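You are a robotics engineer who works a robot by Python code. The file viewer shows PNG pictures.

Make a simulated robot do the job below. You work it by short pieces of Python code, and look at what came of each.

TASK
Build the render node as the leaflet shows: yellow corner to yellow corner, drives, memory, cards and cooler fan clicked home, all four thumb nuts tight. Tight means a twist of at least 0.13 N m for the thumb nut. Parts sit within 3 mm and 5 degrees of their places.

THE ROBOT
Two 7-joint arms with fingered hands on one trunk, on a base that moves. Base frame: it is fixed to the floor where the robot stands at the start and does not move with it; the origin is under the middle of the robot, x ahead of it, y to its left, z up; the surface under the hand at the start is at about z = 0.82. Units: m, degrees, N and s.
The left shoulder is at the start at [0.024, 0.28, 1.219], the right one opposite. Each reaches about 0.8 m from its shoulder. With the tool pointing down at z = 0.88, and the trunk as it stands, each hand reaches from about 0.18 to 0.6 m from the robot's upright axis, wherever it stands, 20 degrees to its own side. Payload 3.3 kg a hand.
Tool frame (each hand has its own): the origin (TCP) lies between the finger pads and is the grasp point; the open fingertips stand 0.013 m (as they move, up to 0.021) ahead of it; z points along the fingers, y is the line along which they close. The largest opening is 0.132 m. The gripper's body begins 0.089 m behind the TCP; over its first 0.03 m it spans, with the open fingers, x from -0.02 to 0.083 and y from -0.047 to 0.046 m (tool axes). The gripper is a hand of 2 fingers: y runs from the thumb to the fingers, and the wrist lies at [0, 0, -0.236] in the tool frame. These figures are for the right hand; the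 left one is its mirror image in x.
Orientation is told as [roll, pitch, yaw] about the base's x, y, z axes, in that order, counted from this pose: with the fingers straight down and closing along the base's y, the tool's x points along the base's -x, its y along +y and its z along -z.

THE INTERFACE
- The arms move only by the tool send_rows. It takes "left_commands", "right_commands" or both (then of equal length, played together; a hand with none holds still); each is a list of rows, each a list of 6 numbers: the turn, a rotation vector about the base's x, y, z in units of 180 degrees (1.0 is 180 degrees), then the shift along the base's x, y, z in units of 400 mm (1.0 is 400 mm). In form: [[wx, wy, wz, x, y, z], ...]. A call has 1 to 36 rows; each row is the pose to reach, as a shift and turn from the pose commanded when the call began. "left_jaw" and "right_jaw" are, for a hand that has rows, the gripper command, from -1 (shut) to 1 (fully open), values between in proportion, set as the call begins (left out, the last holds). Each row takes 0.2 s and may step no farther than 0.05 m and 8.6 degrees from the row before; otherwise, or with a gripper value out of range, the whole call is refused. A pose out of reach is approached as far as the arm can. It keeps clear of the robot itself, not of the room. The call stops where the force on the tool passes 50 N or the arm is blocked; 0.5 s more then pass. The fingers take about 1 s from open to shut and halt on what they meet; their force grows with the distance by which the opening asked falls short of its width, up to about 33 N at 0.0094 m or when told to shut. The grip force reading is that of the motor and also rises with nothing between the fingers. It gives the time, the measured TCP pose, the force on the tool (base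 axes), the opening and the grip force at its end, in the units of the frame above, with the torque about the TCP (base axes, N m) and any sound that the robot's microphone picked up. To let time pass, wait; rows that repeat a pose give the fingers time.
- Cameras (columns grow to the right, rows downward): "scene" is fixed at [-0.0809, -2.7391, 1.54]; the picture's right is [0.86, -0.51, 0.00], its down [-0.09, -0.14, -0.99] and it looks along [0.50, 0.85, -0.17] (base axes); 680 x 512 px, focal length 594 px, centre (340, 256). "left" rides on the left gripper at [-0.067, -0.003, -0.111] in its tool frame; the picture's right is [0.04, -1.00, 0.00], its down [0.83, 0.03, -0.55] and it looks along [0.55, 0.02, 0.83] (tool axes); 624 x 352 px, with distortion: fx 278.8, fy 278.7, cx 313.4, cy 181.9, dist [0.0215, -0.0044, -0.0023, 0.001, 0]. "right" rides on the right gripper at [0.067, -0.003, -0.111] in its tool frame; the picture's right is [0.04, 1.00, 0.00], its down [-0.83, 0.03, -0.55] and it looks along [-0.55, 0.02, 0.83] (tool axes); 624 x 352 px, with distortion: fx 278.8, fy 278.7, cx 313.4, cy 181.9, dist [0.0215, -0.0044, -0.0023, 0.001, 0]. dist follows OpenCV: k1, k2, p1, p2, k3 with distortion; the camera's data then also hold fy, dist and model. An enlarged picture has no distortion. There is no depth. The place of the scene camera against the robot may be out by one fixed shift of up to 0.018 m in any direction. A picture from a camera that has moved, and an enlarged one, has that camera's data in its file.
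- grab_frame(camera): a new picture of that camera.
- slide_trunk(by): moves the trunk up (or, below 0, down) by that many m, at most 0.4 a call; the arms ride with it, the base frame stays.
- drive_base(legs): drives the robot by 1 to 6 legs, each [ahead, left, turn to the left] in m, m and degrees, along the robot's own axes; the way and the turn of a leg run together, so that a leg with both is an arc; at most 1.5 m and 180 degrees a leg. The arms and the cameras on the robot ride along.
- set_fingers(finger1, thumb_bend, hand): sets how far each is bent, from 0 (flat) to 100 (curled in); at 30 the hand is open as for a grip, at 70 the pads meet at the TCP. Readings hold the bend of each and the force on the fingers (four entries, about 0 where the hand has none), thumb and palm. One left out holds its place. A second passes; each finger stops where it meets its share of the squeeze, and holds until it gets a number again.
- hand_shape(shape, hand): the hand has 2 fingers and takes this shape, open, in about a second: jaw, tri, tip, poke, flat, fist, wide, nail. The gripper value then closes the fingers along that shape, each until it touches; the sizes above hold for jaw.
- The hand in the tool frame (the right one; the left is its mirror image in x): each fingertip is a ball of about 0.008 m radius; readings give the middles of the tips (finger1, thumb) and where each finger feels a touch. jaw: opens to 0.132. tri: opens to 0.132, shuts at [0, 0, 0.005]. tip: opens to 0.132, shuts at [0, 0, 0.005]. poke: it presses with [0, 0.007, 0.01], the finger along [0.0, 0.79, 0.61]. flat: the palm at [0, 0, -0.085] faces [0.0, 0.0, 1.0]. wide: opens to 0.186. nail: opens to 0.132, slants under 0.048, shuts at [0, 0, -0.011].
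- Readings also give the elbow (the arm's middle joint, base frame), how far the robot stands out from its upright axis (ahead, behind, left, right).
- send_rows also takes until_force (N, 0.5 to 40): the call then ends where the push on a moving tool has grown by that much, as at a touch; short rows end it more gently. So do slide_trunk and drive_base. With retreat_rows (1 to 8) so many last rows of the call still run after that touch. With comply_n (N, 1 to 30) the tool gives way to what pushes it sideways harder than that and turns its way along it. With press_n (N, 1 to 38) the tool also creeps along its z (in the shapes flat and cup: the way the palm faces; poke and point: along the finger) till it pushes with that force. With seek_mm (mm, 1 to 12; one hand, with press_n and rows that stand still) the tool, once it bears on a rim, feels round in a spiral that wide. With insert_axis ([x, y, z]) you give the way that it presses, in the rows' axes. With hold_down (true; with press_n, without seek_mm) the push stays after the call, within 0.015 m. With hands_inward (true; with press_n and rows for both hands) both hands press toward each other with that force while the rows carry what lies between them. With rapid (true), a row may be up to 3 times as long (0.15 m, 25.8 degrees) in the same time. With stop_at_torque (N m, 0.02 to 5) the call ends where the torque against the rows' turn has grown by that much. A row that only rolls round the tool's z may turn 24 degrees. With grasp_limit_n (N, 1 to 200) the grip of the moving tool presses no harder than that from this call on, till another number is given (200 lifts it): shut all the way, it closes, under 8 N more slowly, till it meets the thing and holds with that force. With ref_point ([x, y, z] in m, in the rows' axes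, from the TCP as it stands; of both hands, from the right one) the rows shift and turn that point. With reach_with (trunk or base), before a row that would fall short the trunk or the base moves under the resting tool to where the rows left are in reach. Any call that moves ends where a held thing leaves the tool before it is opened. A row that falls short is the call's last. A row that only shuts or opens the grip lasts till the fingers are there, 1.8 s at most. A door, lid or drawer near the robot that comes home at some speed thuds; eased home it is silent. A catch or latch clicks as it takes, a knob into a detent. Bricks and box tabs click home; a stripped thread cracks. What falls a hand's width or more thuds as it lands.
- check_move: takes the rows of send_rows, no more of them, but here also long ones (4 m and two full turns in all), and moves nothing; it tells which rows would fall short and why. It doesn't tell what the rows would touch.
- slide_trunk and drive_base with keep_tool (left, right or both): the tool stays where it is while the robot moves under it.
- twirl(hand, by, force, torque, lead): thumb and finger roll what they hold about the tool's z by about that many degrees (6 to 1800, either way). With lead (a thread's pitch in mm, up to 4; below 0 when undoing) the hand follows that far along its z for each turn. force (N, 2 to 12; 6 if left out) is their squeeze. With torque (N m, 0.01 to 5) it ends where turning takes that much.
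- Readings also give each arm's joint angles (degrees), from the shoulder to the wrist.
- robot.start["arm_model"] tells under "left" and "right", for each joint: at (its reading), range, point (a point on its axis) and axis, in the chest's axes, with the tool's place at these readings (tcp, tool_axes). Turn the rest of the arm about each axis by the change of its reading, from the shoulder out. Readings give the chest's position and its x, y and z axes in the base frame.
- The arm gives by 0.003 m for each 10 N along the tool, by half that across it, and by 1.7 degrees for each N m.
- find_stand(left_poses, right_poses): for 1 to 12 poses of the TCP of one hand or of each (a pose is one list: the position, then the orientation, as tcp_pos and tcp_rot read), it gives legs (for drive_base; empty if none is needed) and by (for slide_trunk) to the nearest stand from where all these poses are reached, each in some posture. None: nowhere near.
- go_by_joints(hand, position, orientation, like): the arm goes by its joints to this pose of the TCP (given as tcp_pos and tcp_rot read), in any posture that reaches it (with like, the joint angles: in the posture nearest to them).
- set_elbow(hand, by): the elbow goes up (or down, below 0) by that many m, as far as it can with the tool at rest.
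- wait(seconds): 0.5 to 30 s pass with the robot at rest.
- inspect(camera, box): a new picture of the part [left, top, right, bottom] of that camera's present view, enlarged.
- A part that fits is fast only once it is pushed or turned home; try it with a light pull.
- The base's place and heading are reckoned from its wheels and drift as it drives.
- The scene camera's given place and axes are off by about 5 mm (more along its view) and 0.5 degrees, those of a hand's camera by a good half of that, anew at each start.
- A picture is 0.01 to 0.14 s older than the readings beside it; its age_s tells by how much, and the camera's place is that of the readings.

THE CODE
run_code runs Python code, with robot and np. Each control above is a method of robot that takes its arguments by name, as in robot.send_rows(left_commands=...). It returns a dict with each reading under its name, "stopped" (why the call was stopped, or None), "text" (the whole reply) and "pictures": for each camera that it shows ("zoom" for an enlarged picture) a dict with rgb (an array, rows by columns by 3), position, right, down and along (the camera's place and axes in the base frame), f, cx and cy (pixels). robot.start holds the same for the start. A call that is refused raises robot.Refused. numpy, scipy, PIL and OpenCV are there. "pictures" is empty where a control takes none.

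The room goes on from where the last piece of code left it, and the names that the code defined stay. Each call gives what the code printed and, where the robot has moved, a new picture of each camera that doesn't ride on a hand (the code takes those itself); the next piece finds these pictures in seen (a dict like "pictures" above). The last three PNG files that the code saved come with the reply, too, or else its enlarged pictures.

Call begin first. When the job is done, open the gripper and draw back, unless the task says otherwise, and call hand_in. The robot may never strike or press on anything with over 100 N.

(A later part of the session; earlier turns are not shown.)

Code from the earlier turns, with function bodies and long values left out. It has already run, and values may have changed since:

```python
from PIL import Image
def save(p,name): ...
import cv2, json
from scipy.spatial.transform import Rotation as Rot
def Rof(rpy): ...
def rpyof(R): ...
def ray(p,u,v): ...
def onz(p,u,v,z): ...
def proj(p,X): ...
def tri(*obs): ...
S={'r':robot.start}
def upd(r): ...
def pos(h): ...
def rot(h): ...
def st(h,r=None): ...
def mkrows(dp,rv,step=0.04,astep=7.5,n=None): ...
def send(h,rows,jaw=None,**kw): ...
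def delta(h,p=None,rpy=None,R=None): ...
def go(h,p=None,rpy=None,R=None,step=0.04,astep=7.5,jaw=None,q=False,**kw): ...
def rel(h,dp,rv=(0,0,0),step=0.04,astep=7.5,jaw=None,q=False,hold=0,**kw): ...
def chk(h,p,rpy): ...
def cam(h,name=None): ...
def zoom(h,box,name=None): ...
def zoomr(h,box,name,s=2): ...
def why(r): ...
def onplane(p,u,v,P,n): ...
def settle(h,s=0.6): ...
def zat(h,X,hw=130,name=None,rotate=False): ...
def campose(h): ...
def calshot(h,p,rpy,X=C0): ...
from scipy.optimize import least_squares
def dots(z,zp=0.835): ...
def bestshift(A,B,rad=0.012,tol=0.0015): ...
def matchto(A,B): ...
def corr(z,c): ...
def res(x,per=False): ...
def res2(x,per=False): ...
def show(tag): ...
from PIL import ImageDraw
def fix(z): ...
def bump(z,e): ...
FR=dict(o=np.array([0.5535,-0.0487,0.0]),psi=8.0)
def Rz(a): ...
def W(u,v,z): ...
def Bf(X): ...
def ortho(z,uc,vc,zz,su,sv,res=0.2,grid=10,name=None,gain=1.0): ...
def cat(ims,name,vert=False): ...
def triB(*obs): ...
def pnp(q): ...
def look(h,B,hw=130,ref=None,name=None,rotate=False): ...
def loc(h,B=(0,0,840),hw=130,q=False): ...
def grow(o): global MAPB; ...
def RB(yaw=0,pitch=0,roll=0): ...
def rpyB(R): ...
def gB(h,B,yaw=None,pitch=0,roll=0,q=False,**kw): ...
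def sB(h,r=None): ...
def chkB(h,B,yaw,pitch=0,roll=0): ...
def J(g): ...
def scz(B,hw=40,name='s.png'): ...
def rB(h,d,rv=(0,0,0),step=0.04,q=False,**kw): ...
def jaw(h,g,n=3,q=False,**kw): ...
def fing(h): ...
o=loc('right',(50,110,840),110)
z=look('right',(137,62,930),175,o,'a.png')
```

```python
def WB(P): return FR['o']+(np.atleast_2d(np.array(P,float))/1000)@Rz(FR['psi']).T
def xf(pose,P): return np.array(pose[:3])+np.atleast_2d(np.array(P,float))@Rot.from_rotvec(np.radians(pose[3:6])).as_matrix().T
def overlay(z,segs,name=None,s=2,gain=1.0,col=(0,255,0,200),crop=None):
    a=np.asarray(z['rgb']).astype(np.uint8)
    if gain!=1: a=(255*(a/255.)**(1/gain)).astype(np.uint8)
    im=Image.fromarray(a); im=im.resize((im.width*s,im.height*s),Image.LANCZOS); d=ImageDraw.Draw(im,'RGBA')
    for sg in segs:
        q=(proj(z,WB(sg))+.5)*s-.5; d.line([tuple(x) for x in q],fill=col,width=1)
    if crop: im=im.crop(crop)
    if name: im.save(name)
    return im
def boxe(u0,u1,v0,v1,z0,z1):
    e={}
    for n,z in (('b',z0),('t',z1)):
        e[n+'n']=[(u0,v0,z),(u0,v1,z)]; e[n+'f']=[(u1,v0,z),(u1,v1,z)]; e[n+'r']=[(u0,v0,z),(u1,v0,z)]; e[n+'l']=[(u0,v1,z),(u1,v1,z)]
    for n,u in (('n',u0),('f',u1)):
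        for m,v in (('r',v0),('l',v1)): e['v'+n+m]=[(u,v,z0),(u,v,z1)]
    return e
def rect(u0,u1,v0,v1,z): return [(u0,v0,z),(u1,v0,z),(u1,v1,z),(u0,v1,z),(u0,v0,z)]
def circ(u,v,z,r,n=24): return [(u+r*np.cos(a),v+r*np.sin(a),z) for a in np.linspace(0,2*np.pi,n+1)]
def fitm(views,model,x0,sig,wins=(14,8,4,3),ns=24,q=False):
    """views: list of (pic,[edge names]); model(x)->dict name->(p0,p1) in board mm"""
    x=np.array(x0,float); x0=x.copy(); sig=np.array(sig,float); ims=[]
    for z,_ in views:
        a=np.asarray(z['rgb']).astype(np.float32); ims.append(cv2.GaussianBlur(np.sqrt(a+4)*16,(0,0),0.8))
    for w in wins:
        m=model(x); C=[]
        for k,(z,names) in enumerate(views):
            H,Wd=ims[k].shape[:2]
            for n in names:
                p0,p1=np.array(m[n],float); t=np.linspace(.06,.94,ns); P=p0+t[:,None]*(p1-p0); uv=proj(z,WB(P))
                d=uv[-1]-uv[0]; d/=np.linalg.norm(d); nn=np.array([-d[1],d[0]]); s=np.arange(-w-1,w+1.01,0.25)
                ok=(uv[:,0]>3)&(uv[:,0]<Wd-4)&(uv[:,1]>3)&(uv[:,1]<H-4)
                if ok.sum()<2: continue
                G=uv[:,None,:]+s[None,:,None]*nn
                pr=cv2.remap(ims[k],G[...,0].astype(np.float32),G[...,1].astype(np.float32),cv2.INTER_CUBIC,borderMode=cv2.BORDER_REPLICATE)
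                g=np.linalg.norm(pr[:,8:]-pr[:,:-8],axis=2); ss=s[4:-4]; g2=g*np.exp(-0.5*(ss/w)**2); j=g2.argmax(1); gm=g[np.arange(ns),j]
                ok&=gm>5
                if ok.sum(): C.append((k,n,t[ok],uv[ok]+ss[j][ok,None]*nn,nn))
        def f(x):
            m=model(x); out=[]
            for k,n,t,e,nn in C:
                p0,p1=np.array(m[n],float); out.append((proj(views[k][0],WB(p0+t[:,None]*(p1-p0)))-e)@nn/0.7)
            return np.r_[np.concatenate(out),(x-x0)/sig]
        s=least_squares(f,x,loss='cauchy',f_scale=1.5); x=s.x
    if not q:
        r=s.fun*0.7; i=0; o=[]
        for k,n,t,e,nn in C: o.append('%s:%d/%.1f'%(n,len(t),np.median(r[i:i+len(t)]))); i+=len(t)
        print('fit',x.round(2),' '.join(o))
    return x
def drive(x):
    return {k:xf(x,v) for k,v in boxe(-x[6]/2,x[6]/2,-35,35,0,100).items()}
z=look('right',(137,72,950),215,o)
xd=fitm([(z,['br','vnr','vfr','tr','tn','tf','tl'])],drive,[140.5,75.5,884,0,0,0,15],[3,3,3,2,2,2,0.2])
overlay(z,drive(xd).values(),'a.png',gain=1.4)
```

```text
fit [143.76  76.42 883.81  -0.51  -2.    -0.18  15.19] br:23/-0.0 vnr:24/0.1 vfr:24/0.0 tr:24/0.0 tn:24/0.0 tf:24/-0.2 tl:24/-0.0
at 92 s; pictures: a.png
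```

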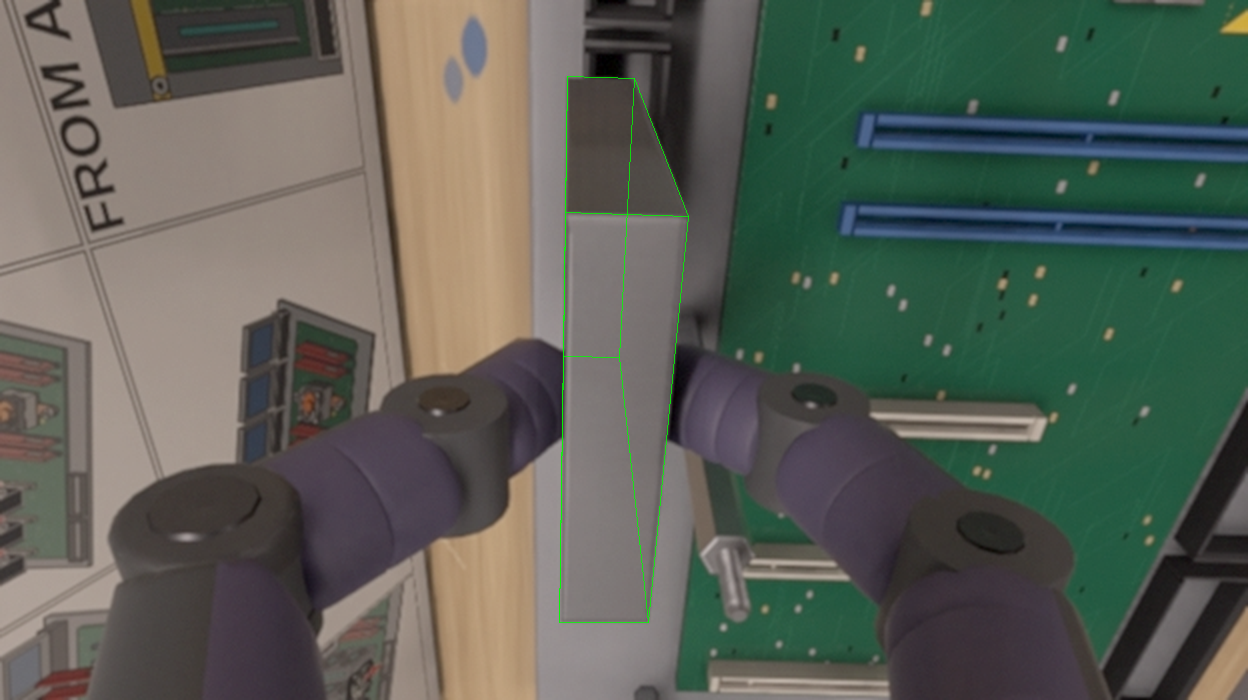

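```python
def servo(h,o,x,tg,step=0.012,**kw):
    tg=np.r_[tg,np.zeros(6-len(tg))]
    Rr=Rot.from_rotvec(np.radians(tg[3:6]))*Rot.from_rotvec(np.radians(x[3:6])).inv(); t=Bf(o['tcp'])
    d=tg[:3]+Rr.apply(t-x[:3])-t
    print('move',d.round(2),np.degrees(Rr.as_rotvec()).round(2))
    return rB(h,d,np.degrees(Rr.as_rotvec()),step=step,**kw)
def carry(o0,x,o1):
    """part pose x seen at hand pose o0, carried to hand pose o1"""
    Rr=Rot.from_matrix(Rz(FR['psi']).T@o1['R']@o0['R'].T@Rz(FR['psi'])); y=np.array(x,float)
    y[:3]=Bf(o1['tcp'])+Rr.apply(x[:3]-Bf(o0['tcp'])); y[3:6]=np.degrees((Rr*Rot.from_rotvec(np.radians(x[3:6]))).as_rotvec()); return y
def mdrive(oprev,xprev,vb,sig=1.5):
    settle('right'); o=loc('right',(50,vb+20,840),120); x0=carry(oprev,xprev,o); x0[6]=15
    z=look('right',(137,vb-3,x0[2]+66),215,o)
    x=fitm([(z,['br','vnr','vfr','tr','tn','tf','tl'])],drive,x0,[sig,sig,sig,1,1,1,0.2])
    overlay(z,list(drive(x).values())+[rect(137.2-10.75,137.2+10.75,v-38.3,v+38.3,859.5) for v in (75,-5,-85)],'a.png',gain=1.4)
    return o,x
grow(o)
servo('right',o,xd,[137.2,75,864]); o,xd=mdrive(o,xd,75)
```

```text
move [ -3.43  -2.22 -19.76] [0.51 2.   0.18]
right t 93.0 B [137.7  73.  954.4] rpy [ 2.2 -0.2 90.4] F [ 1.  -0.9 -1.6] M [0.01 0.01 0.04] gap 0.0113 grip 33.0 | stop: None 
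pnp n 21 rms 0.06 e [-0.35 -0.64  0.68] [-0.01 -0.02  0.02] tcpB [138.02  72.72 953.19] rpy [ 2.29 -0.18 90.43]
fit [139.01  72.25 864.15  -0.65  -0.35   0.54  15.3 ] br:24/0.0 vnr:24/0.5 vfr:24/-0.8 tr:24/0.0 tn:24/-0.2 tf:24/0.1 tl:24/0.0
at 94 s; pictures: scene, a.png
```

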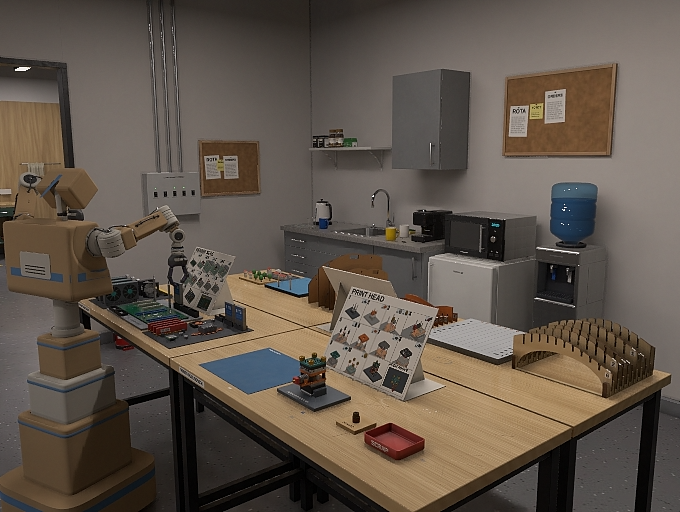

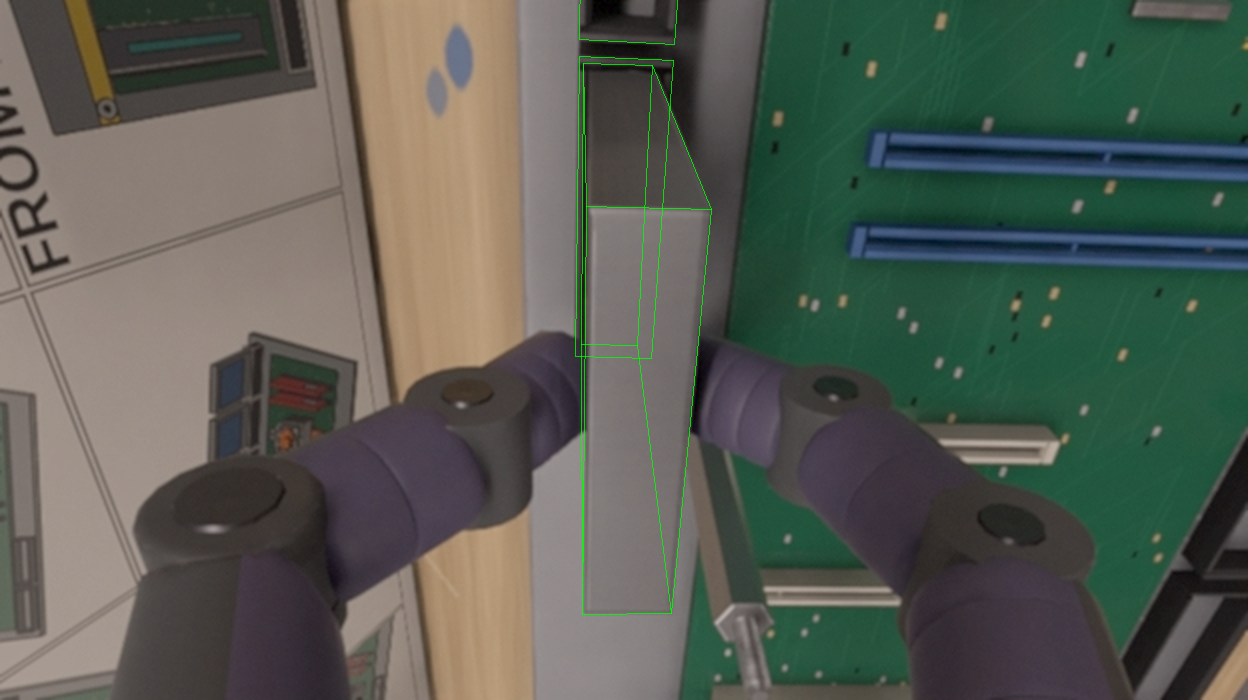

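```python
servo('right',o,xd,[137.2,75,862.5]); o,xd=mdrive(o,xd,75)
```

```text
move [-1.27  1.74 -1.65] [ 0.65  0.35 -0.54]
right t 94.0 B [135.8  74.4 950.4] rpy [ 2.4 -0.8 90. ] F [ 0.3 -0.  -1.3] M [-0.01  0.   -0.01] gap 0.0113 grip 33.2 | stop: None 
pnp n 21 rms 0.08 e [0.64 0.08 1.24] [-0.   -0.01 -0.08] tcpB [136.57  74.47 951.66] rpy [ 2.4  -0.79 89.96]
fit [137.36  72.48 863.88  -1.13  -0.14   0.17  14.84] br:24/-0.2 vnr:24/-0.4 vfr:24/0.3 tr:24/-0.1 tn:24/0.2 tf:24/-0.3 tl:24/-0.0
at 95 s; pictures: scene, a.png
```

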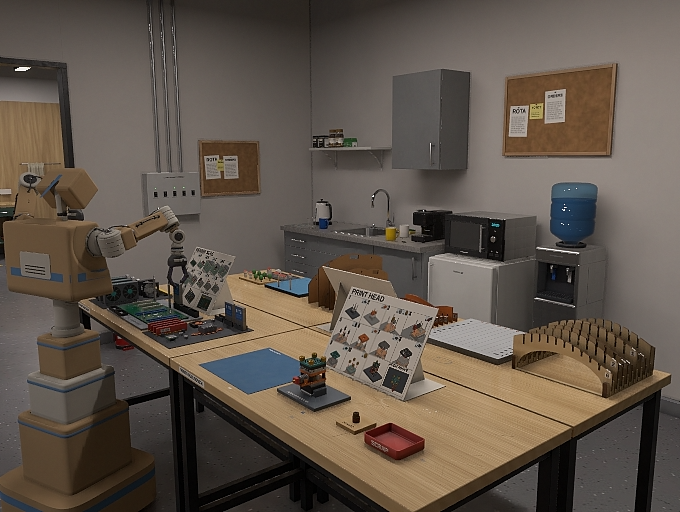

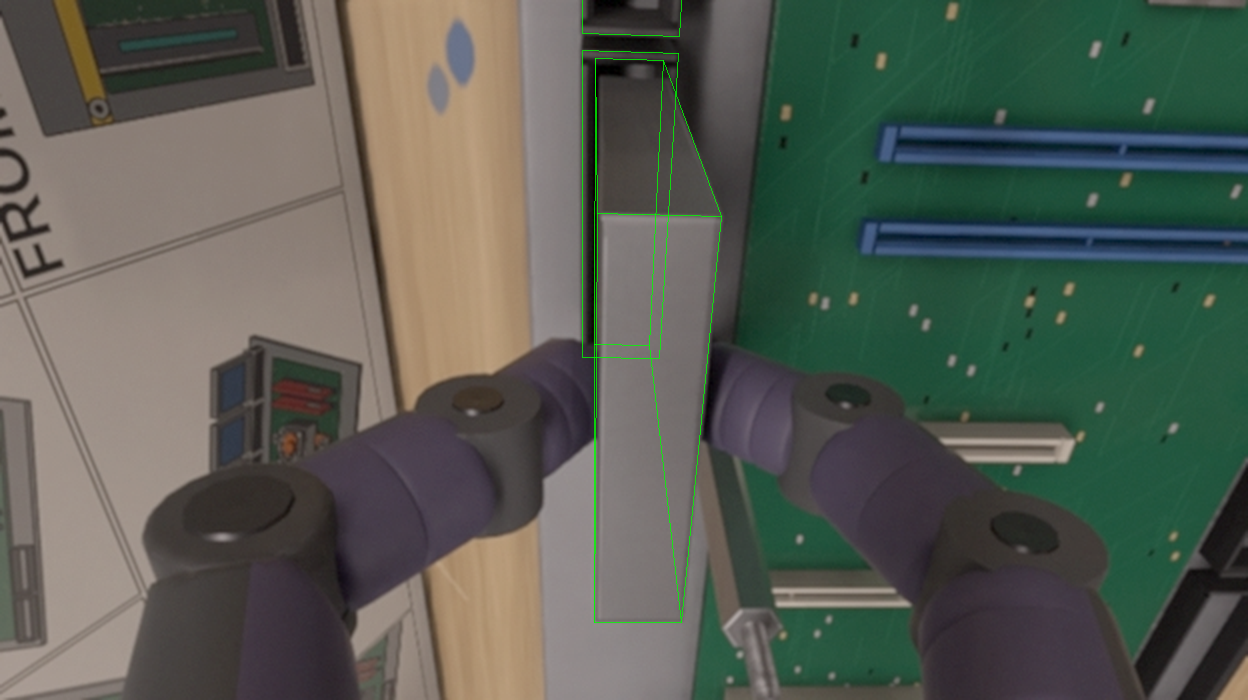

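```python
z=look('right',(137,72,930),215,o)
xd=fitm([(z,['br','vnr','vfr','tr','tn','tf','tl'])],drive,[137.3,75.6,862.5,0.7,0,0,15],[1.5,1.5,1.5,1,1,1,0.2],wins=(3,3,2))
overlay(z,list(drive(xd).values())+[rect(137.2-10.75,137.2+10.75,v-38.3,v+38.3,859.5) for v in (75,-5,-85)],'a.png',gain=1.6,s=3,crop=(700,0,1300,400))
```

```text
fit [136.46  76.35 861.88   0.56   0.3    0.06  15.43] br:23/-0.0 vnr:24/0.2 vfr:24/-0.3 tr:24/-0.1 tn:24/-0.3 tf:24/0.0 tl:24/-0.0
at 95 s; pictures: a.png
```

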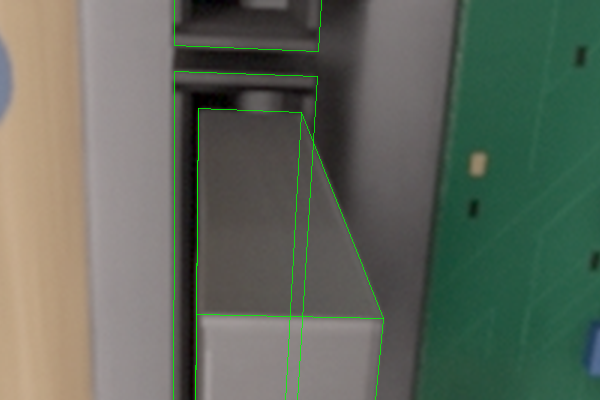

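```python
servo('right',o,xd,[137.2,75,861.5])
rB('right',(0,0,-12),step=0.002,until_force=6)
```

```text
move [ 0.28 -0.47 -0.37] [-0.56 -0.3  -0.06]
right t 95.1 B [135.9  73.9 949.9] rpy [ 1.9 -0.4 89.5] F [-0.2  0.2 -1.3] M [-0.03 -0.02  0.01] gap 0.0113 grip 32.5 | stop: None 
right t 96.9 B [135.   73.8 937.8] rpy [ 1.9 -0.4 89.5] F [ 0.5  0.7 -1.4] M [-0.01 -0.03  0.02] gap 0.0113 grip 33.1 | stop: None
at 97 s; pictures: scene
```

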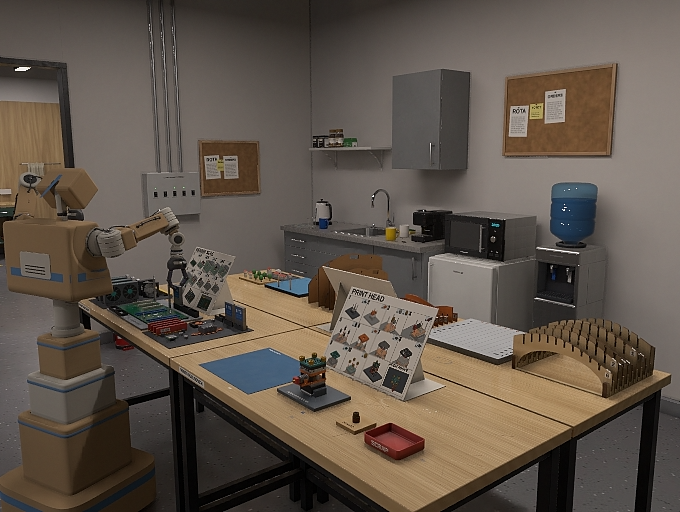

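```python
r=rB('right',(0,0,-20),step=0.002,until_force=8); fing('right')
```

```text
right t 99.4 B [136.9  73.3 919.6] rpy [ 1.9 -0.4 89.5] F [ 1.5 -0.5  2.9] M [-0.04 -0.04  0.01] gap 0.0115 grip 33.6 | stop: None ['heard: snap']
{'right_finger_gap': 0.0115, 'right_bend': [69.0, 66.0], 'right_finger forces': [31.0, 0.1, 0.1, 0.0, 33.1, 0.0], 'right_fingertips': [[0.0005, 0.0109, 0.0054], [0.0002, -0.0129, 0.0026]], 'right_touch': [[-0.0011, 0.0071, 0.0043], [0.0003, -0.0077, 0.004]]}
at 99 s; pictures: scene
```

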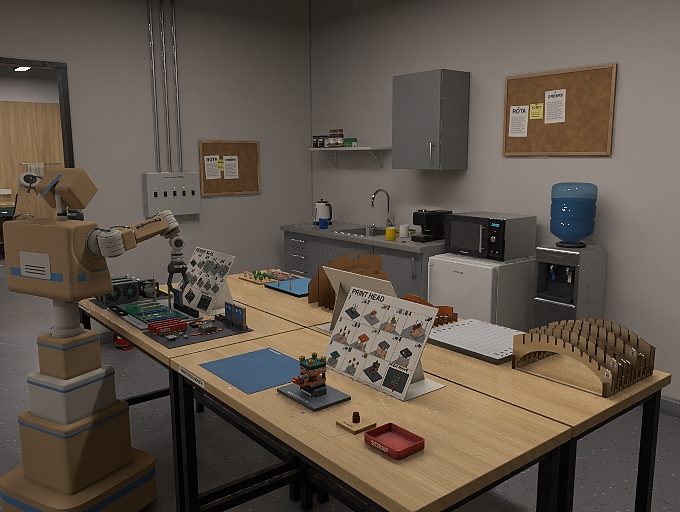

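```python
r=rB('right',(0,0,-3),step=0.001,until_force=8)
r=rB('right',(0,0,3.5),step=0.001,until_force=14)
jaw('right',40,3)
settle('right'); o=loc('right',(50,95,840),120); z=look('right',(137,72,900),215,o)
x=fitm([(z,['vnr','vfr','tr','tn','tf','tl'])],drive,[137.2,75,832,0,0,0,15],[.5,.5,2,.5,.5,.5,0.2],wins=(6,3,2))
overlay(z,drive(x).values(),'a.png',gain=1.4)
```

```text
right t 100.3 B [137.4  73.3 919.3] rpy [ 1.8 -0.5 89.4] F [ 2.7 -1.2  6.7] M [-0.02 -0.02 -0.01] gap 0.0113 grip 33.0 | stop: None 
right t 101.3 B [137.1  74.3 919.4] rpy [ 2.1 -0.2 89.6] F [1.  0.9 0.2] M [ 0.   -0.05 -0.04] gap 0.0118 grip 32.5 | stop: None 
right t 102.9 B [135.7  73.8 918.4] rpy [ 2.1 -0.2 89.5] F [ 0.  -0.4  0.6] M [0.02 0.01 0.03] gap 0.0416 grip 0.1 | stop: None 
pnp n 15 rms 0.33 e [-0.17 -0.35  0.77] [-0.01  0.03 -0.04] tcpB [136.19  73.37 919.68] rpy [ 2.17 -0.11 89.47]
fit [138.09  74.22 831.79  -0.28  -0.27  -0.18  15.07] vnr:24/0.1 vfr:21/0.0 tr:24/0.0 tn:24/-0.0 tf:24/-0.1 tl:24/0.0
at 104 s; pictures: scene, a.png
```

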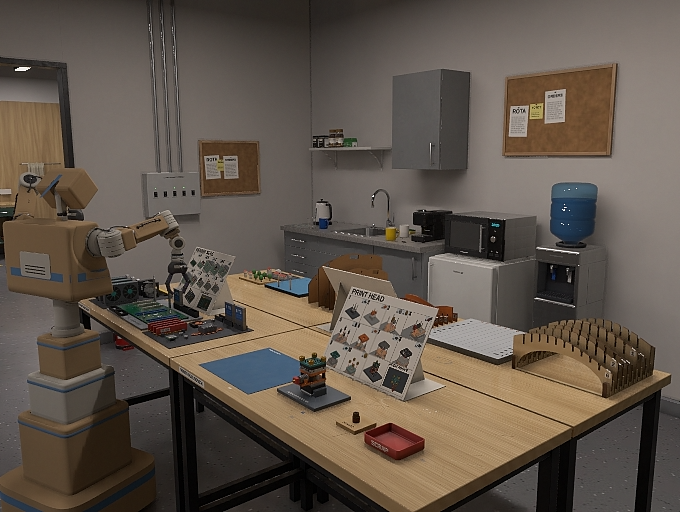

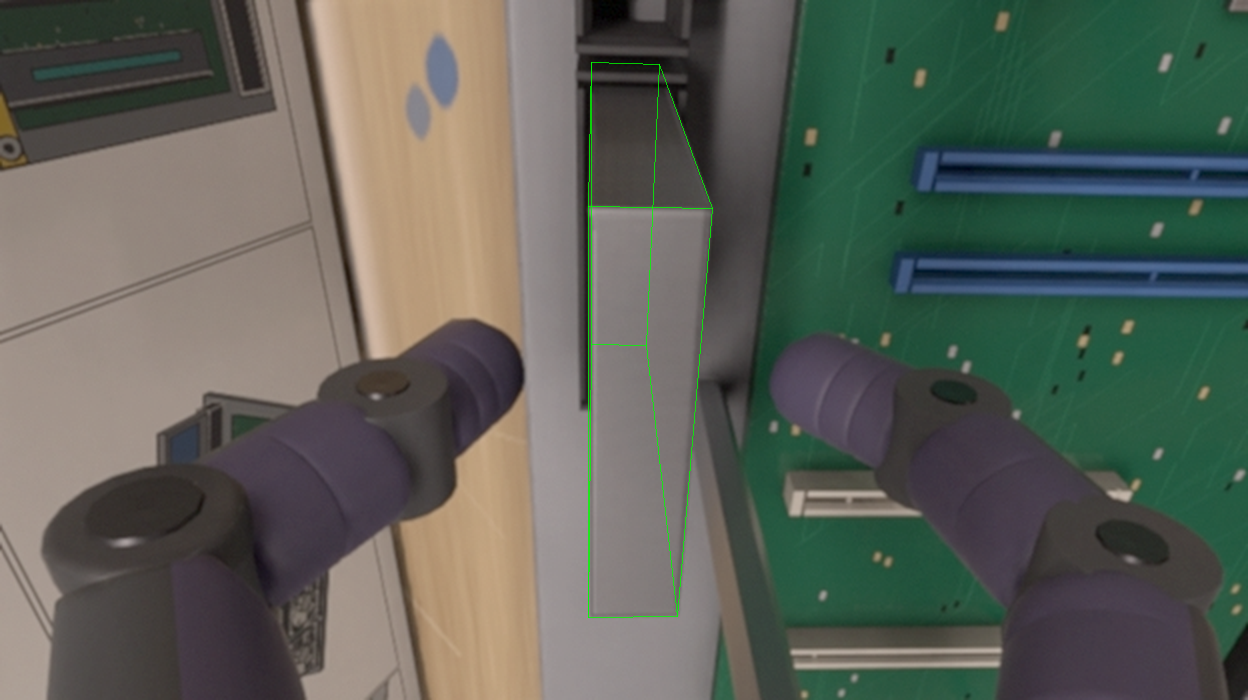

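```python
def fB(h,B,yaw=None,pitch=0,roll=0,tol=1.2,n=2,**kw):
    r=gB(h,B,yaw,pitch,roll,q=True,**kw)
    for i in range(n):
        if r['stopped']: break
        dp,rv=delta(h,W(*B),R=None if yaw is None else RB(yaw,pitch,roll))
        if np.linalg.norm(dp)*1000<tol and np.degrees(np.linalg.norm(rv))<0.35: break
        if np.linalg.norm(dp)>0.012: break
        r=send(h,mkrows(dp*0.85,rv*0.9,n=1)*2)
    sB(h,r); return r
def pickdrive(v):
    gB('right',(137,Bf(pos('right'))[1],965),90,q=True,step=0.02)
    gB('right',(137,-170,975),90,q=True); gB('right',(214.7,v,965),90,jaw=J(45),q=True)
    fB('right',(214.7,v,945),90); r=fB('right',(214.7,v,913),90,step=0.012,until_force=6)
    assert not r['stopped']
    jaw('right',0,4); rB('right',(0,0,12),step=0.004); rB('right',(0,0,50),step=0.012)
def overbay(vb):
    gB('right',(137.2,min(-180,Bf(pos('right'))[1]+80),976),90,step=0.025,q=True); fB('right',(137.2,vb,974),90,step=0.03); settle('right')
    o=loc('right',(50,vb+20,840),120); t=Bf(o['tcp']); z=look('right',(137,vb-3,950),215,o)
    x=fitm([(z,['br','vnr','vfr','tr','tn','tf','tl'])],drive,[t[0]+2,t[1],t[2]-89.5,0,-1,0,15],[3,3,3,2,2,2,0.2])
    overlay(z,drive(x).values(),'a.png',gain=1.4); return o,x
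pickdrive(-294.7); o,xd=overbay(-5)
```

```text
right t 109.6 B [ 215.2 -294.5  944.4] rpy [ 0.   0.1 90. ] F [1.1 0.1 0. ] M [ 0.05 -0.04  0.02] gap 0.0462 grip 0.0 | stop: None 
right t 112.5 B [ 215.3 -295.   912.7] rpy [-0.2 -0.5 89.9] F [ 0.5  0.7 -0.6] M [ 0.01 -0.06  0.01] gap 0.0462 grip 0.1 | stop: None 
right t 115.4 B [ 215.5 -294.9  912.7] rpy [-0.2 -0.5 89.9] F [ 0.5  0.  -1. ] M [-0.   -0.01  0.01] gap 0.0132 grip 33.0 | stop: None 
right t 116.7 B [ 216.  -294.1  926.3] rpy [-0.2 -0.5 89.9] F [-0.4  0.2 -1.4] M [-0.02 -0.01  0.06] gap 0.0132 grip 32.4 | stop: None 
right t 118.1 B [ 218.4 -297.2  977. ] rpy [-0.2 -0.5 89.8] F [-0.2  0.  -1.1] M [-0.04  0.03  0.02] gap 0.0132 grip 32.4 | stop: None 
right t 122.7 B [137.4  -5.5 974.1] rpy [-0.1  0.1 90. ] F [ 0.2  0.3 -1.6] M [0.02 0.01 0.02] gap 0.0131 grip 32.6 | stop: None 
pnp n 20 rms 0.08 e [-0.23 -0.65  0.14] [-0.01 -0.01 -0.02] tcpB [136.85  -5.75 974.29] rpy [ 0.01  0.11 89.99]
fit [140.35  -8.56 882.45  -0.96  -2.42   0.08  14.77] br:24/0.2 vnr:24/0.0 vfr:24/-0.3 tr:24/-0.0 tn:24/-0.2 tf:24/0.4 tl:24/-0.0
at 123 s; pictures: scene, a.png
```

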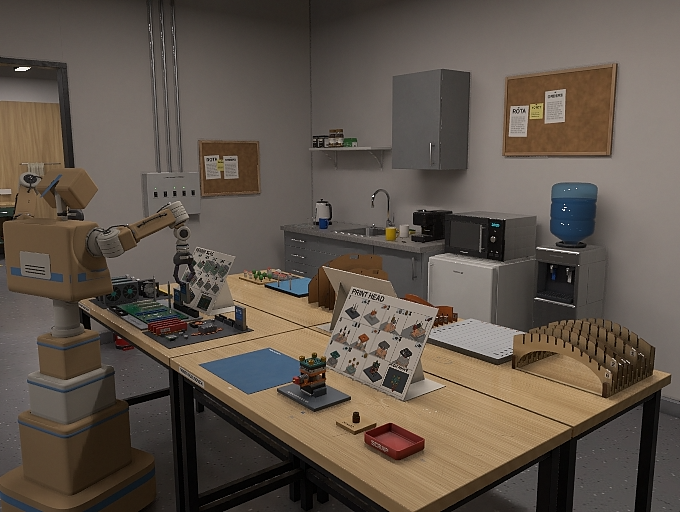

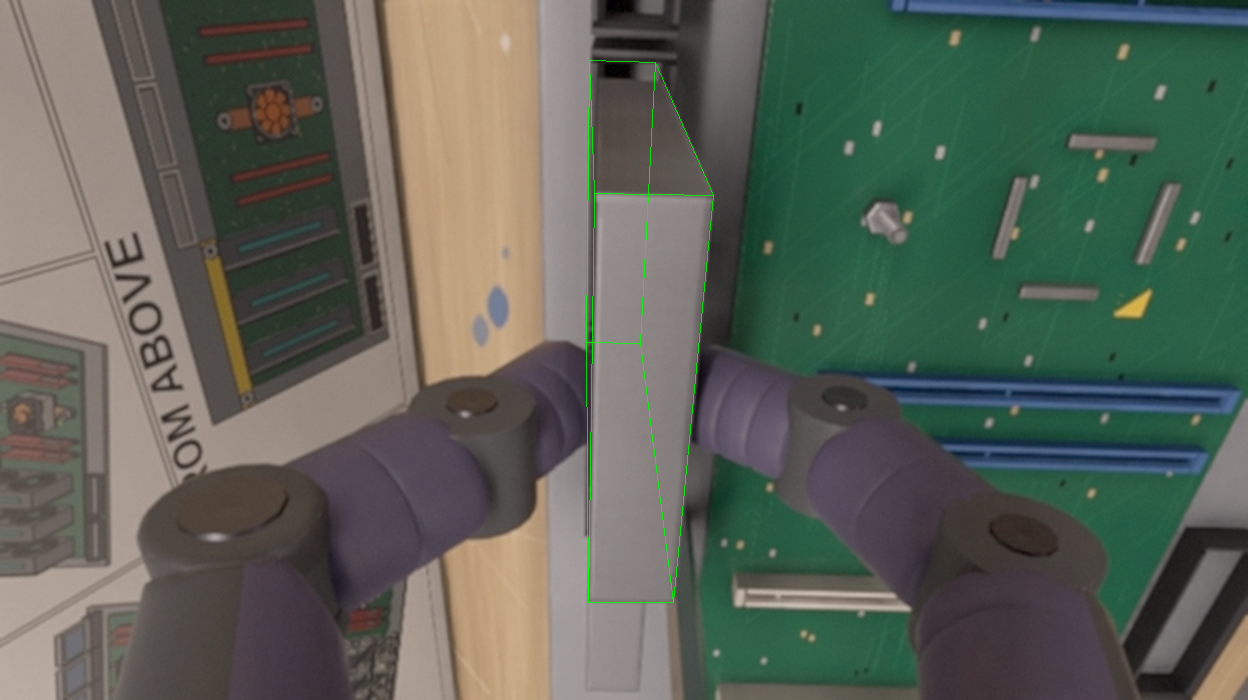

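```python
z=look('right',(137,-8,950),215,o)
xd=fitm([(z,['br','vnr','vfr','tr','tn','tf','tl'])],drive,[139.2,-5.8,882.8,0.65,-1.8,0,15],[3,3,3,2,2,2,0.2],wins=(3,3,2))
i1=overlay(z,drive(xd).values(),None,gain=1.4,crop=(450,0,850,700))
def align(h,o,x,tg,locf,tol=0.5,atol=0.4,n=4):
    tg=np.r_[tg,np.zeros(6-len(tg))]
    for i in range(n):
        e=x[:6]-tg
        if i and np.max(np.abs(e[:2]))<tol and abs(e[2])<1.2 and np.max(np.abs(e[3:]))<atol: break
        t=tg.copy()
        if i: t=x[:6]-e*0.85
        r=servo(h,o,x,t,q=True,until_force=4 if i==0 else None) if i==0 else servo(h,o,x,t,q=True)
        if r['stopped']: print('STOP',r['stopped']); 
        settle(h); o2=locf(); x=carry(o,x,o2); o=o2; print('  part',x[:6].round(2))
        if r['stopped']: break
    return o,x
o,xd=align('right',o,xd,[137.2,-5,862.5],lambda: loc('right',(50,15,840),120))
z=look('right',(137,-8,930),215,o)
i2=overlay(z,list(drive(xd).values())+[rect(137.2-10.75,137.2+10.75,v-38.3,v+38.3,859.5) for v in (75,-5,-85)],None,gain=1.4,crop=(450,0,850,700)); cat([i1,i2],'a.png')
```

```text
fit [139.72  -4.75 880.52   0.77  -2.1   -0.07  15.32] br:23/0.0 vnr:24/1.1 vfr:24/-0.6 tr:24/-0.0 tn:24/-0.4 tf:24/0.7 tl:24/0.0
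move [  0.92   1.   -17.97] [-0.77  2.1   0.07]
pnp n 19 rms 0.13 e [0.02 0.29 0.54] [ 0.01 -0.03  0.  ] tcpB [137.84  -4.93 957.4 ] rpy [ 1.99  0.8  90.03]
  part [137.46  -5.05 863.59   0.08  -0.12  -0.04]
at 125 s; pictures: scene, a.png
```

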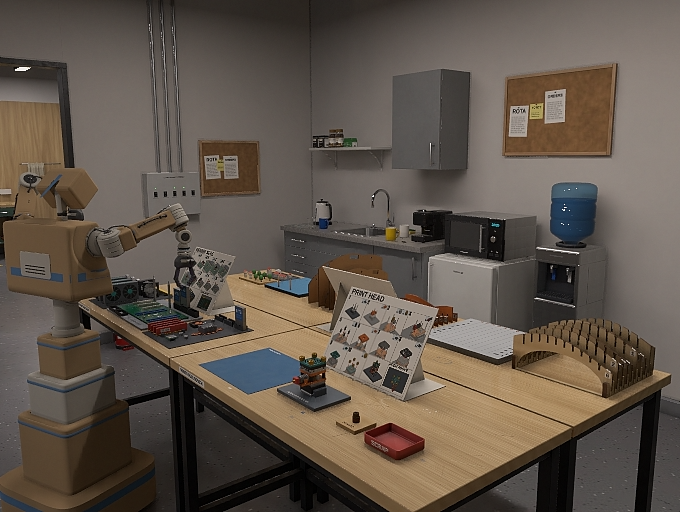

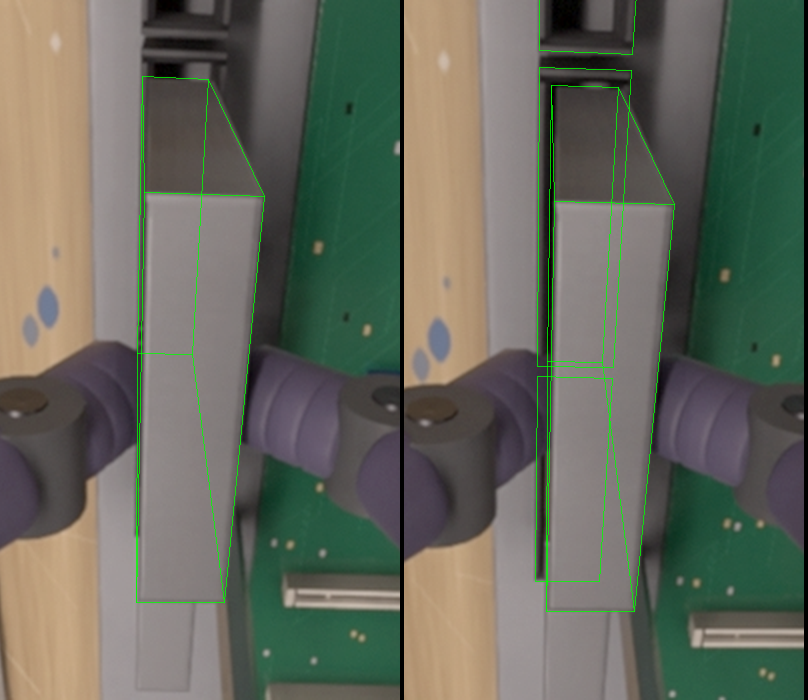

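```python
rB('right',(0.3,0,-16),step=0.002,until_force=5)
```

```text
right t 127.1 B [137.1  -4.2 940.9] rpy [ 1.9  0.8 90. ] F [ 0.3  0.1 -1.5] M [ 0.01 -0.   -0.03] gap 0.0131 grip 32.9 | stop: None
at 127 s; pictures: scene
```

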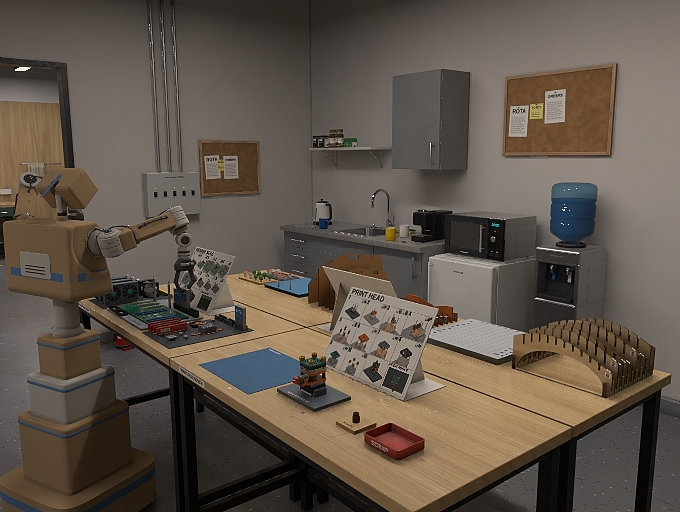

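```python
r=rB('right',(0,0,-26),step=0.002,until_force=10)
```

```text
right t 130.0 B [138.3  -3.8 924.2] rpy [ 2.   0.9 90.1] F [ 1.3 -3.3  1.2] M [-0.01 -0.02  0.02] gap 0.0131 grip 32.6 | stop: stopped in row 12 (right hand): the force on the tool changed by as much as was asked; the commanded pose now lies on the row's line, as far along as the tool got ['heard: snap', "stopped in row 12 (right hand): the force on the tool changed by as much as was asked; the commanded pose now lies on the row's line, as far along as the tool got"]
at 130 s; pictures: scene
```

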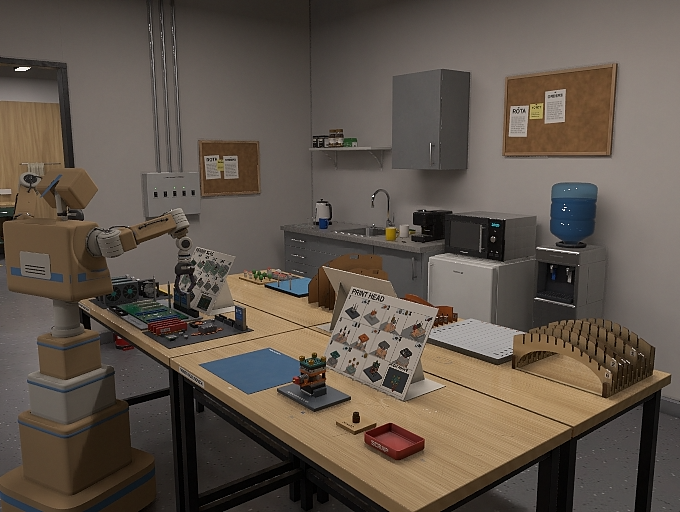

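```python
def sB(h,r=None):
    r=r or S['r']; F=Rz(FR['psi']).T@np.array(r[h+'_contact_force']); M=Rz(FR['psi']).T@np.array(r[h+'_moment'])
    ex=[l[:230] for l in r['text'].split('\n') if not any(l.startswith(k) for k in ('t:','left_','right_','trunk travel','robot x','stands out','chest','left joints allow','right joints allow'))]
    ex=[(l[:18]+' (touch)' if 'changed by as much as was asked' in l and l.startswith('stopped') else l) for l in ex]
    print(h,'t',r['t'],'B',Bf(pos(h)).round(1),'rpy',rpyB(rot(h)).round(1),'F',F.round(1),'M',M.round(2),'gap',r[h+'_finger_gap'],'grip',r[h+'_grasp_force'],ex if ex else '')
def checkdrive(vb):
    settle('right'); o=loc('right',(50,vb+20,840),120); z=look('right',(137,vb-3,900),215,o)
    x=fitm([(z,['vnr','vfr','tr','tn','tf','tl'])],drive,[137.2,vb,832,0,0,0,15],[.5,.5,2,.5,.5,.5,0.2],wins=(6,3,2))
jaw('right',40,3); checkdrive(-5)
pickdrive(-384.2)
gB('right',(205,-384,985),90,q=True); settle('right')
o=look('right',(205,-387,960),215); t=Bf(o['tcp'])
xd=fitm([(o,['br','vnr','vfr','tr','tn','tf','tl'])],drive,[t[0]+2.5,t[1],t[2]-91,0.5,-2,0,15],[3,3,3,2,2,2,0.1],wins=(8,4,3,2))
overlay(o,drive(xd).values(),'a.png',gain=1.4); print(t)
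```

```text
right t 131.5 B [137.5  -2.4 924. ] rpy [ 2.   0.8 90.1] F [-0.1  0.2 -0.6] M [ 0.02  0.02 -0.03] gap 0.0399 grip 0.1 
pnp n 15 rms 0.21 e [-0.38 -0.45  0.24] [-0.02 -0.02 -0.05] tcpB [137.04  -2.54 924.23] rpy [ 1.99  0.8  90.03]
fit [137.93  -5.42 831.29  -0.41  -0.19  -0.01  15.09] vnr:24/-0.0 vfr:20/-0.2 tr:24/-0.0 tn:24/0.0 tf:24/0.0 tl:24/0.0
right t 139.7 B [ 213.8 -384.2  944.6] rpy [ 0.   0.1 90. ] F [-1.   0.7 -0.1] M [ 0.01  0.01 -0.02] gap 0.0445 grip 0.0 
right t 141.4 B [ 214.9 -385.1  913.3] rpy [ 0.2  0.1 90. ] F [-0.4 -0.2 -0.2] M [-0.01  0.01 -0.02] gap 0.0445 grip 0.2 
right t 143.8 B [ 214.7 -385.   911.6] rpy [ 0.2  0.1 90. ] F [-0.7 -0.   0.2] M [ 0.02 -0.02 -0.04] gap 0.0121 grip 33.1 
right t 144.8 B [ 213.4 -383.5  925.2] rpy [ 0.4  0.1 90.1] F [-0.8 -0.6 -0.3] M [ 0.01  0.02 -0.01] gap 0.0121 grip 33.0 
right t 146.8 B [ 215.9 -385.9  975.2] rpy [ 0.3  0.1 90.1] F [ 0.1 -0.1 -2. ] M [-0.02  0.03  0.  ] gap 0.0122 grip 33.4 
fit [ 208.23 -382.34  894.95    0.57   -1.02   -0.02   15.24] br:24/0.0 vnr:24/0.3 vfr:24/-0.3 tr:24/0.0 tn:24/-0.6 tf:24/0.3 tl:24/0.0
[ 205.6988 -383.4129  984.9041]
at 148 s; pictures: scene, a.png
```

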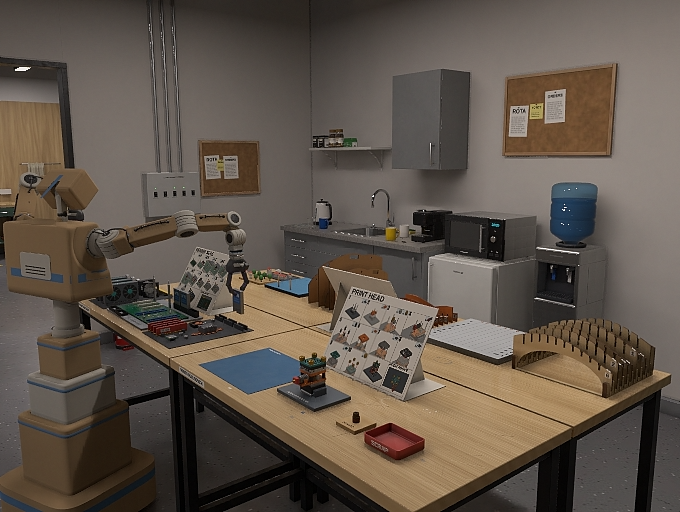

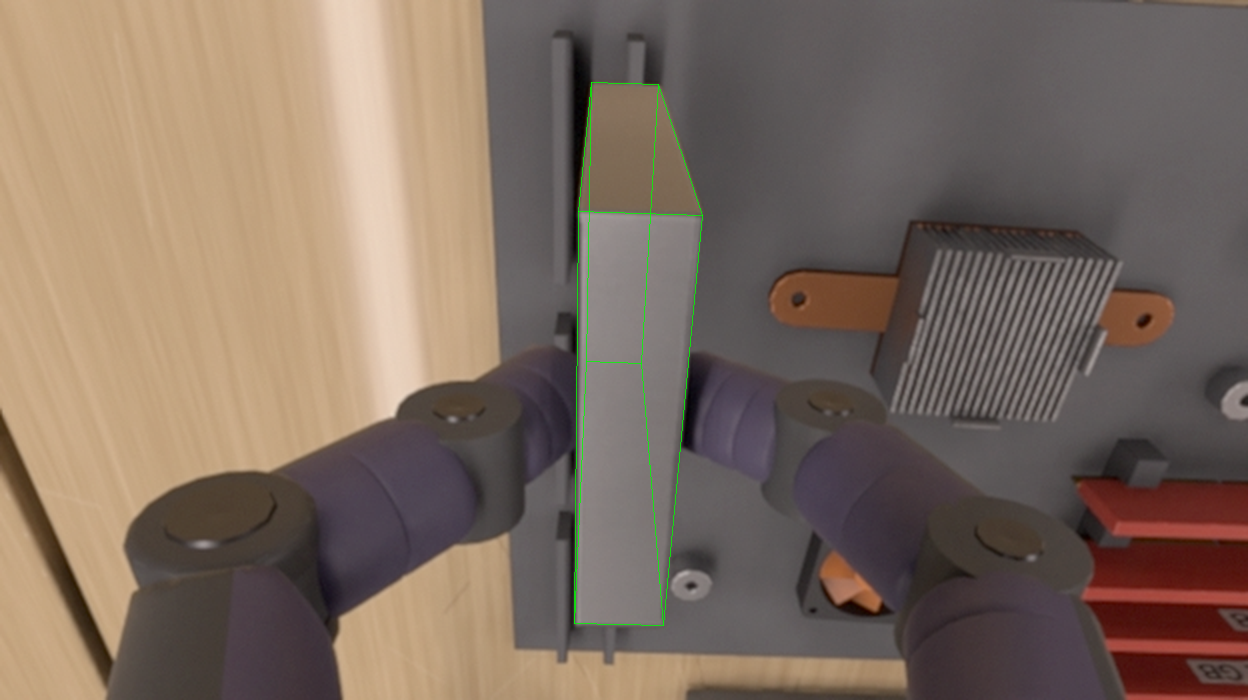

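```python
gB('right',(137.2,-200,980),90,step=0.025,q=True); gB('right',(136,-86,968),90,step=0.025); settle('right')
lf=lambda: loc('right',(50,-50,840),120)
o2=lf(); xd=carry(o,xd,o2); o=o2; print(xd)
o,xd=align('right',o,xd,[137.5,-85,863],lf)
z=look('right',(137,-88,930),215,o)
overlay(z,list(drive(xd).values())+[rect(137.2-10.75,137.2+10.75,v-38.3,v+38.3,859.5) for v in (75,-5,-85)],'a.png',gain=1.4)
r=rB('right',(0,0,-16),step=0.002,until_force=5)
if not r['stopped']: r=rB('right',(0,0,-22),step=0.002,until_force=10)
```

```text
right t 152.2 B [134.7 -84.1 968.2] rpy [ 0.1  0.1 90.1] F [ 0.5 -0.5 -1.7] M [ 0.01 -0.01  0.04] gap 0.0122 grip 32.9 
pnp n 23 rms 0.10 e [-0.43 -0.36 -0.23] [-0.04 -0.02 -0.04] tcpB [135.04 -84.27 968.21] rpy [ 0.03  0.15 90.07]
[137.4788 -84.0821 878.249    0.013   -0.9569  -0.062   15.2406]
move [  1.52  -0.9  -15.22] [-0.01  0.96  0.06]
pnp n 24 rms 0.28 e [-0.73 -0.1  -0.78] [ 0.03 -0.03  0.01] tcpB [136.23 -85.68 954.39] rpy [ 0.78  0.4  90.06]
  part [137.49 -85.89 864.41  -0.24  -0.21  -0.08]
move [ 0.29  0.43 -1.19] [0.2  0.17 0.07]
pnp n 22 rms 0.08 e [-0.53  0.4   0.2 ] [ 0.   -0.08  0.  ] tcpB [137.49 -84.53 952.42] rpy [ 1.27  0.08 90.07]
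  part [137.99 -84.25 862.43   0.07   0.28  -0.07]
move [-0.79 -0.54  0.48] [-0.06 -0.24  0.06]
pnp n 23 rms 0.44 e [-0.71  0.25 -0.27] [ 0.01 -0.04 -0.03] tcpB [136.7  -84.87 952.62] rpy [ 1.27  0.1  90.06]
  part [137.2  -84.61 862.62   0.06   0.28  -0.07]
right t 158.7 B [137.4 -85.1 936.3] rpy [ 1.3  0.1 90.1] F [ 0.1 -0.1 -1.4] M [ 0.   -0.04  0.05] gap 0.0122 grip 33.0 
right t 161.1 B [137.5 -83.6 918.2] rpy [ 1.   0.1 90.1] F [ 0.8 -1.   7.3] M [-0.04 -0.01 -0.02] gap 0.013 grip 33.2 ['heard: snap']
at 161 s; pictures: scene, a.png
```

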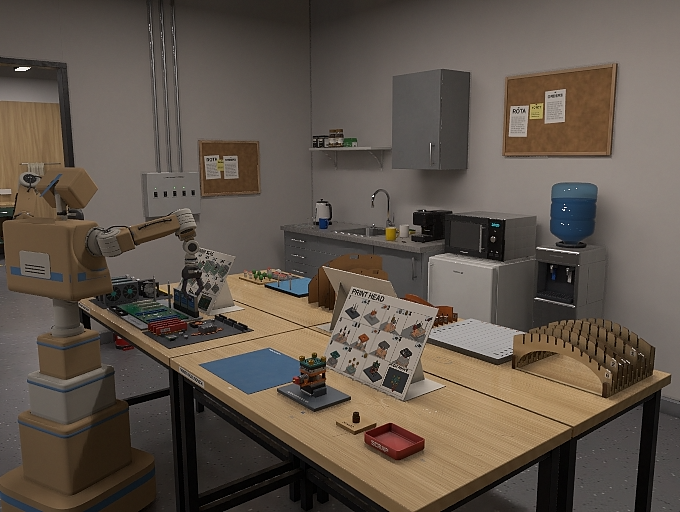

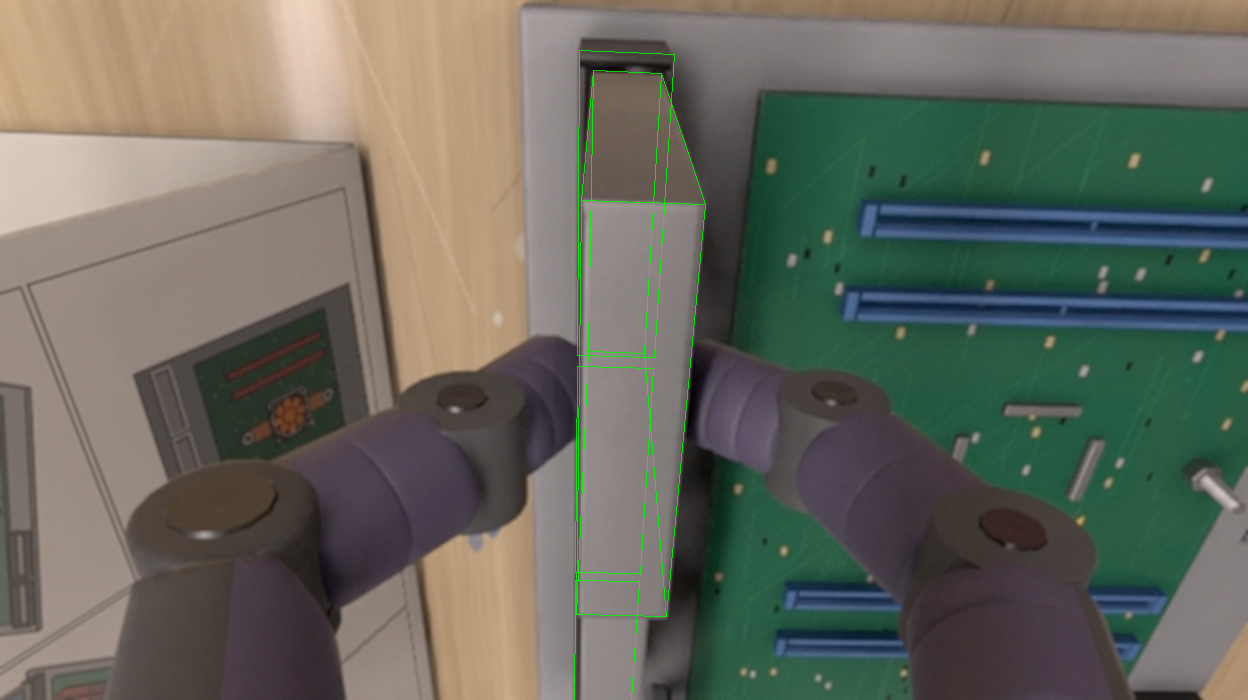

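```python
rB('right',(0,0,2.5),step=0.001); jaw('right',40,3); checkdrive(-85)
gB('right',(137,-85,975),90,step=0.02,q=True)
gB('right',(-60,-330,960),90,jaw=1,q=True); gB('right',(-84,-350,900),90); settle('right')
c1=look('right',(-84,-343,836),75,None,'a.png')
gB('right',(-90,-343,900),0); settle('right')
c2=look('right',(-84,-343,836),75,None,'b.png',True)
scz((-84,-343,836),20,'c.png')
```

```text
right t 161.8 B [137.6 -83.7 918.4] rpy [ 1.3  0.1 90.2] F [-1.7 -0.1  2.9] M [0. 0. 0.] gap 0.013 grip 33.2 
right t 164.2 B [136.6 -84.7 920.3] rpy [ 1.3  0.1 90.2] F [0.3 0.8 0. ] M [-0.02 -0.01 -0.01] gap 0.0412 grip 0.2 
pnp n 16 rms 0.16 e [-0.25 -0.74 -0.14] [-0.02 -0.04 -0.08] tcpB [136.9  -84.38 920.18] rpy [ 1.25  0.1  90.07]
fit [138.02 -85.54 831.54  -0.58  -0.27   0.08  14.96] vnr:21/0.3 vfr:20/-0.2 tr:24/0.0 tn:24/-0.0 tf:24/0.0 tl:24/-0.0
right t 168.2 B [  -3.  -255.7  963.2] rpy [ 0.   0.2 90. ] F [-0.7 -1.3  0.1] M [-0.02  0.01 -0.02] gap 0.1298 grip 0.1 ['right hand out of reach, approached as far as the arm can: row 1 (row 1: joint 3, 5 at its end (1 is at the shoulder); short by 0.034 m and 0.0 degrees)']
right t 169.4 B [  -2.1 -257.6  960.8] rpy [ 0.   0.1 88.4] F [-0.7  0.8 -0.1] M [ 0.04 -0.02 -0.02] gap 0.1298 grip 0.2 ['right hand out of reach, approached as far as the arm can: row 1 (row 1: joint 3, 5 at its end (1 is at the shoulder); short by 0.009 m and 5.0 degrees)']
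at 170 s; pictures: scene, a.png, b.png, c.png
```

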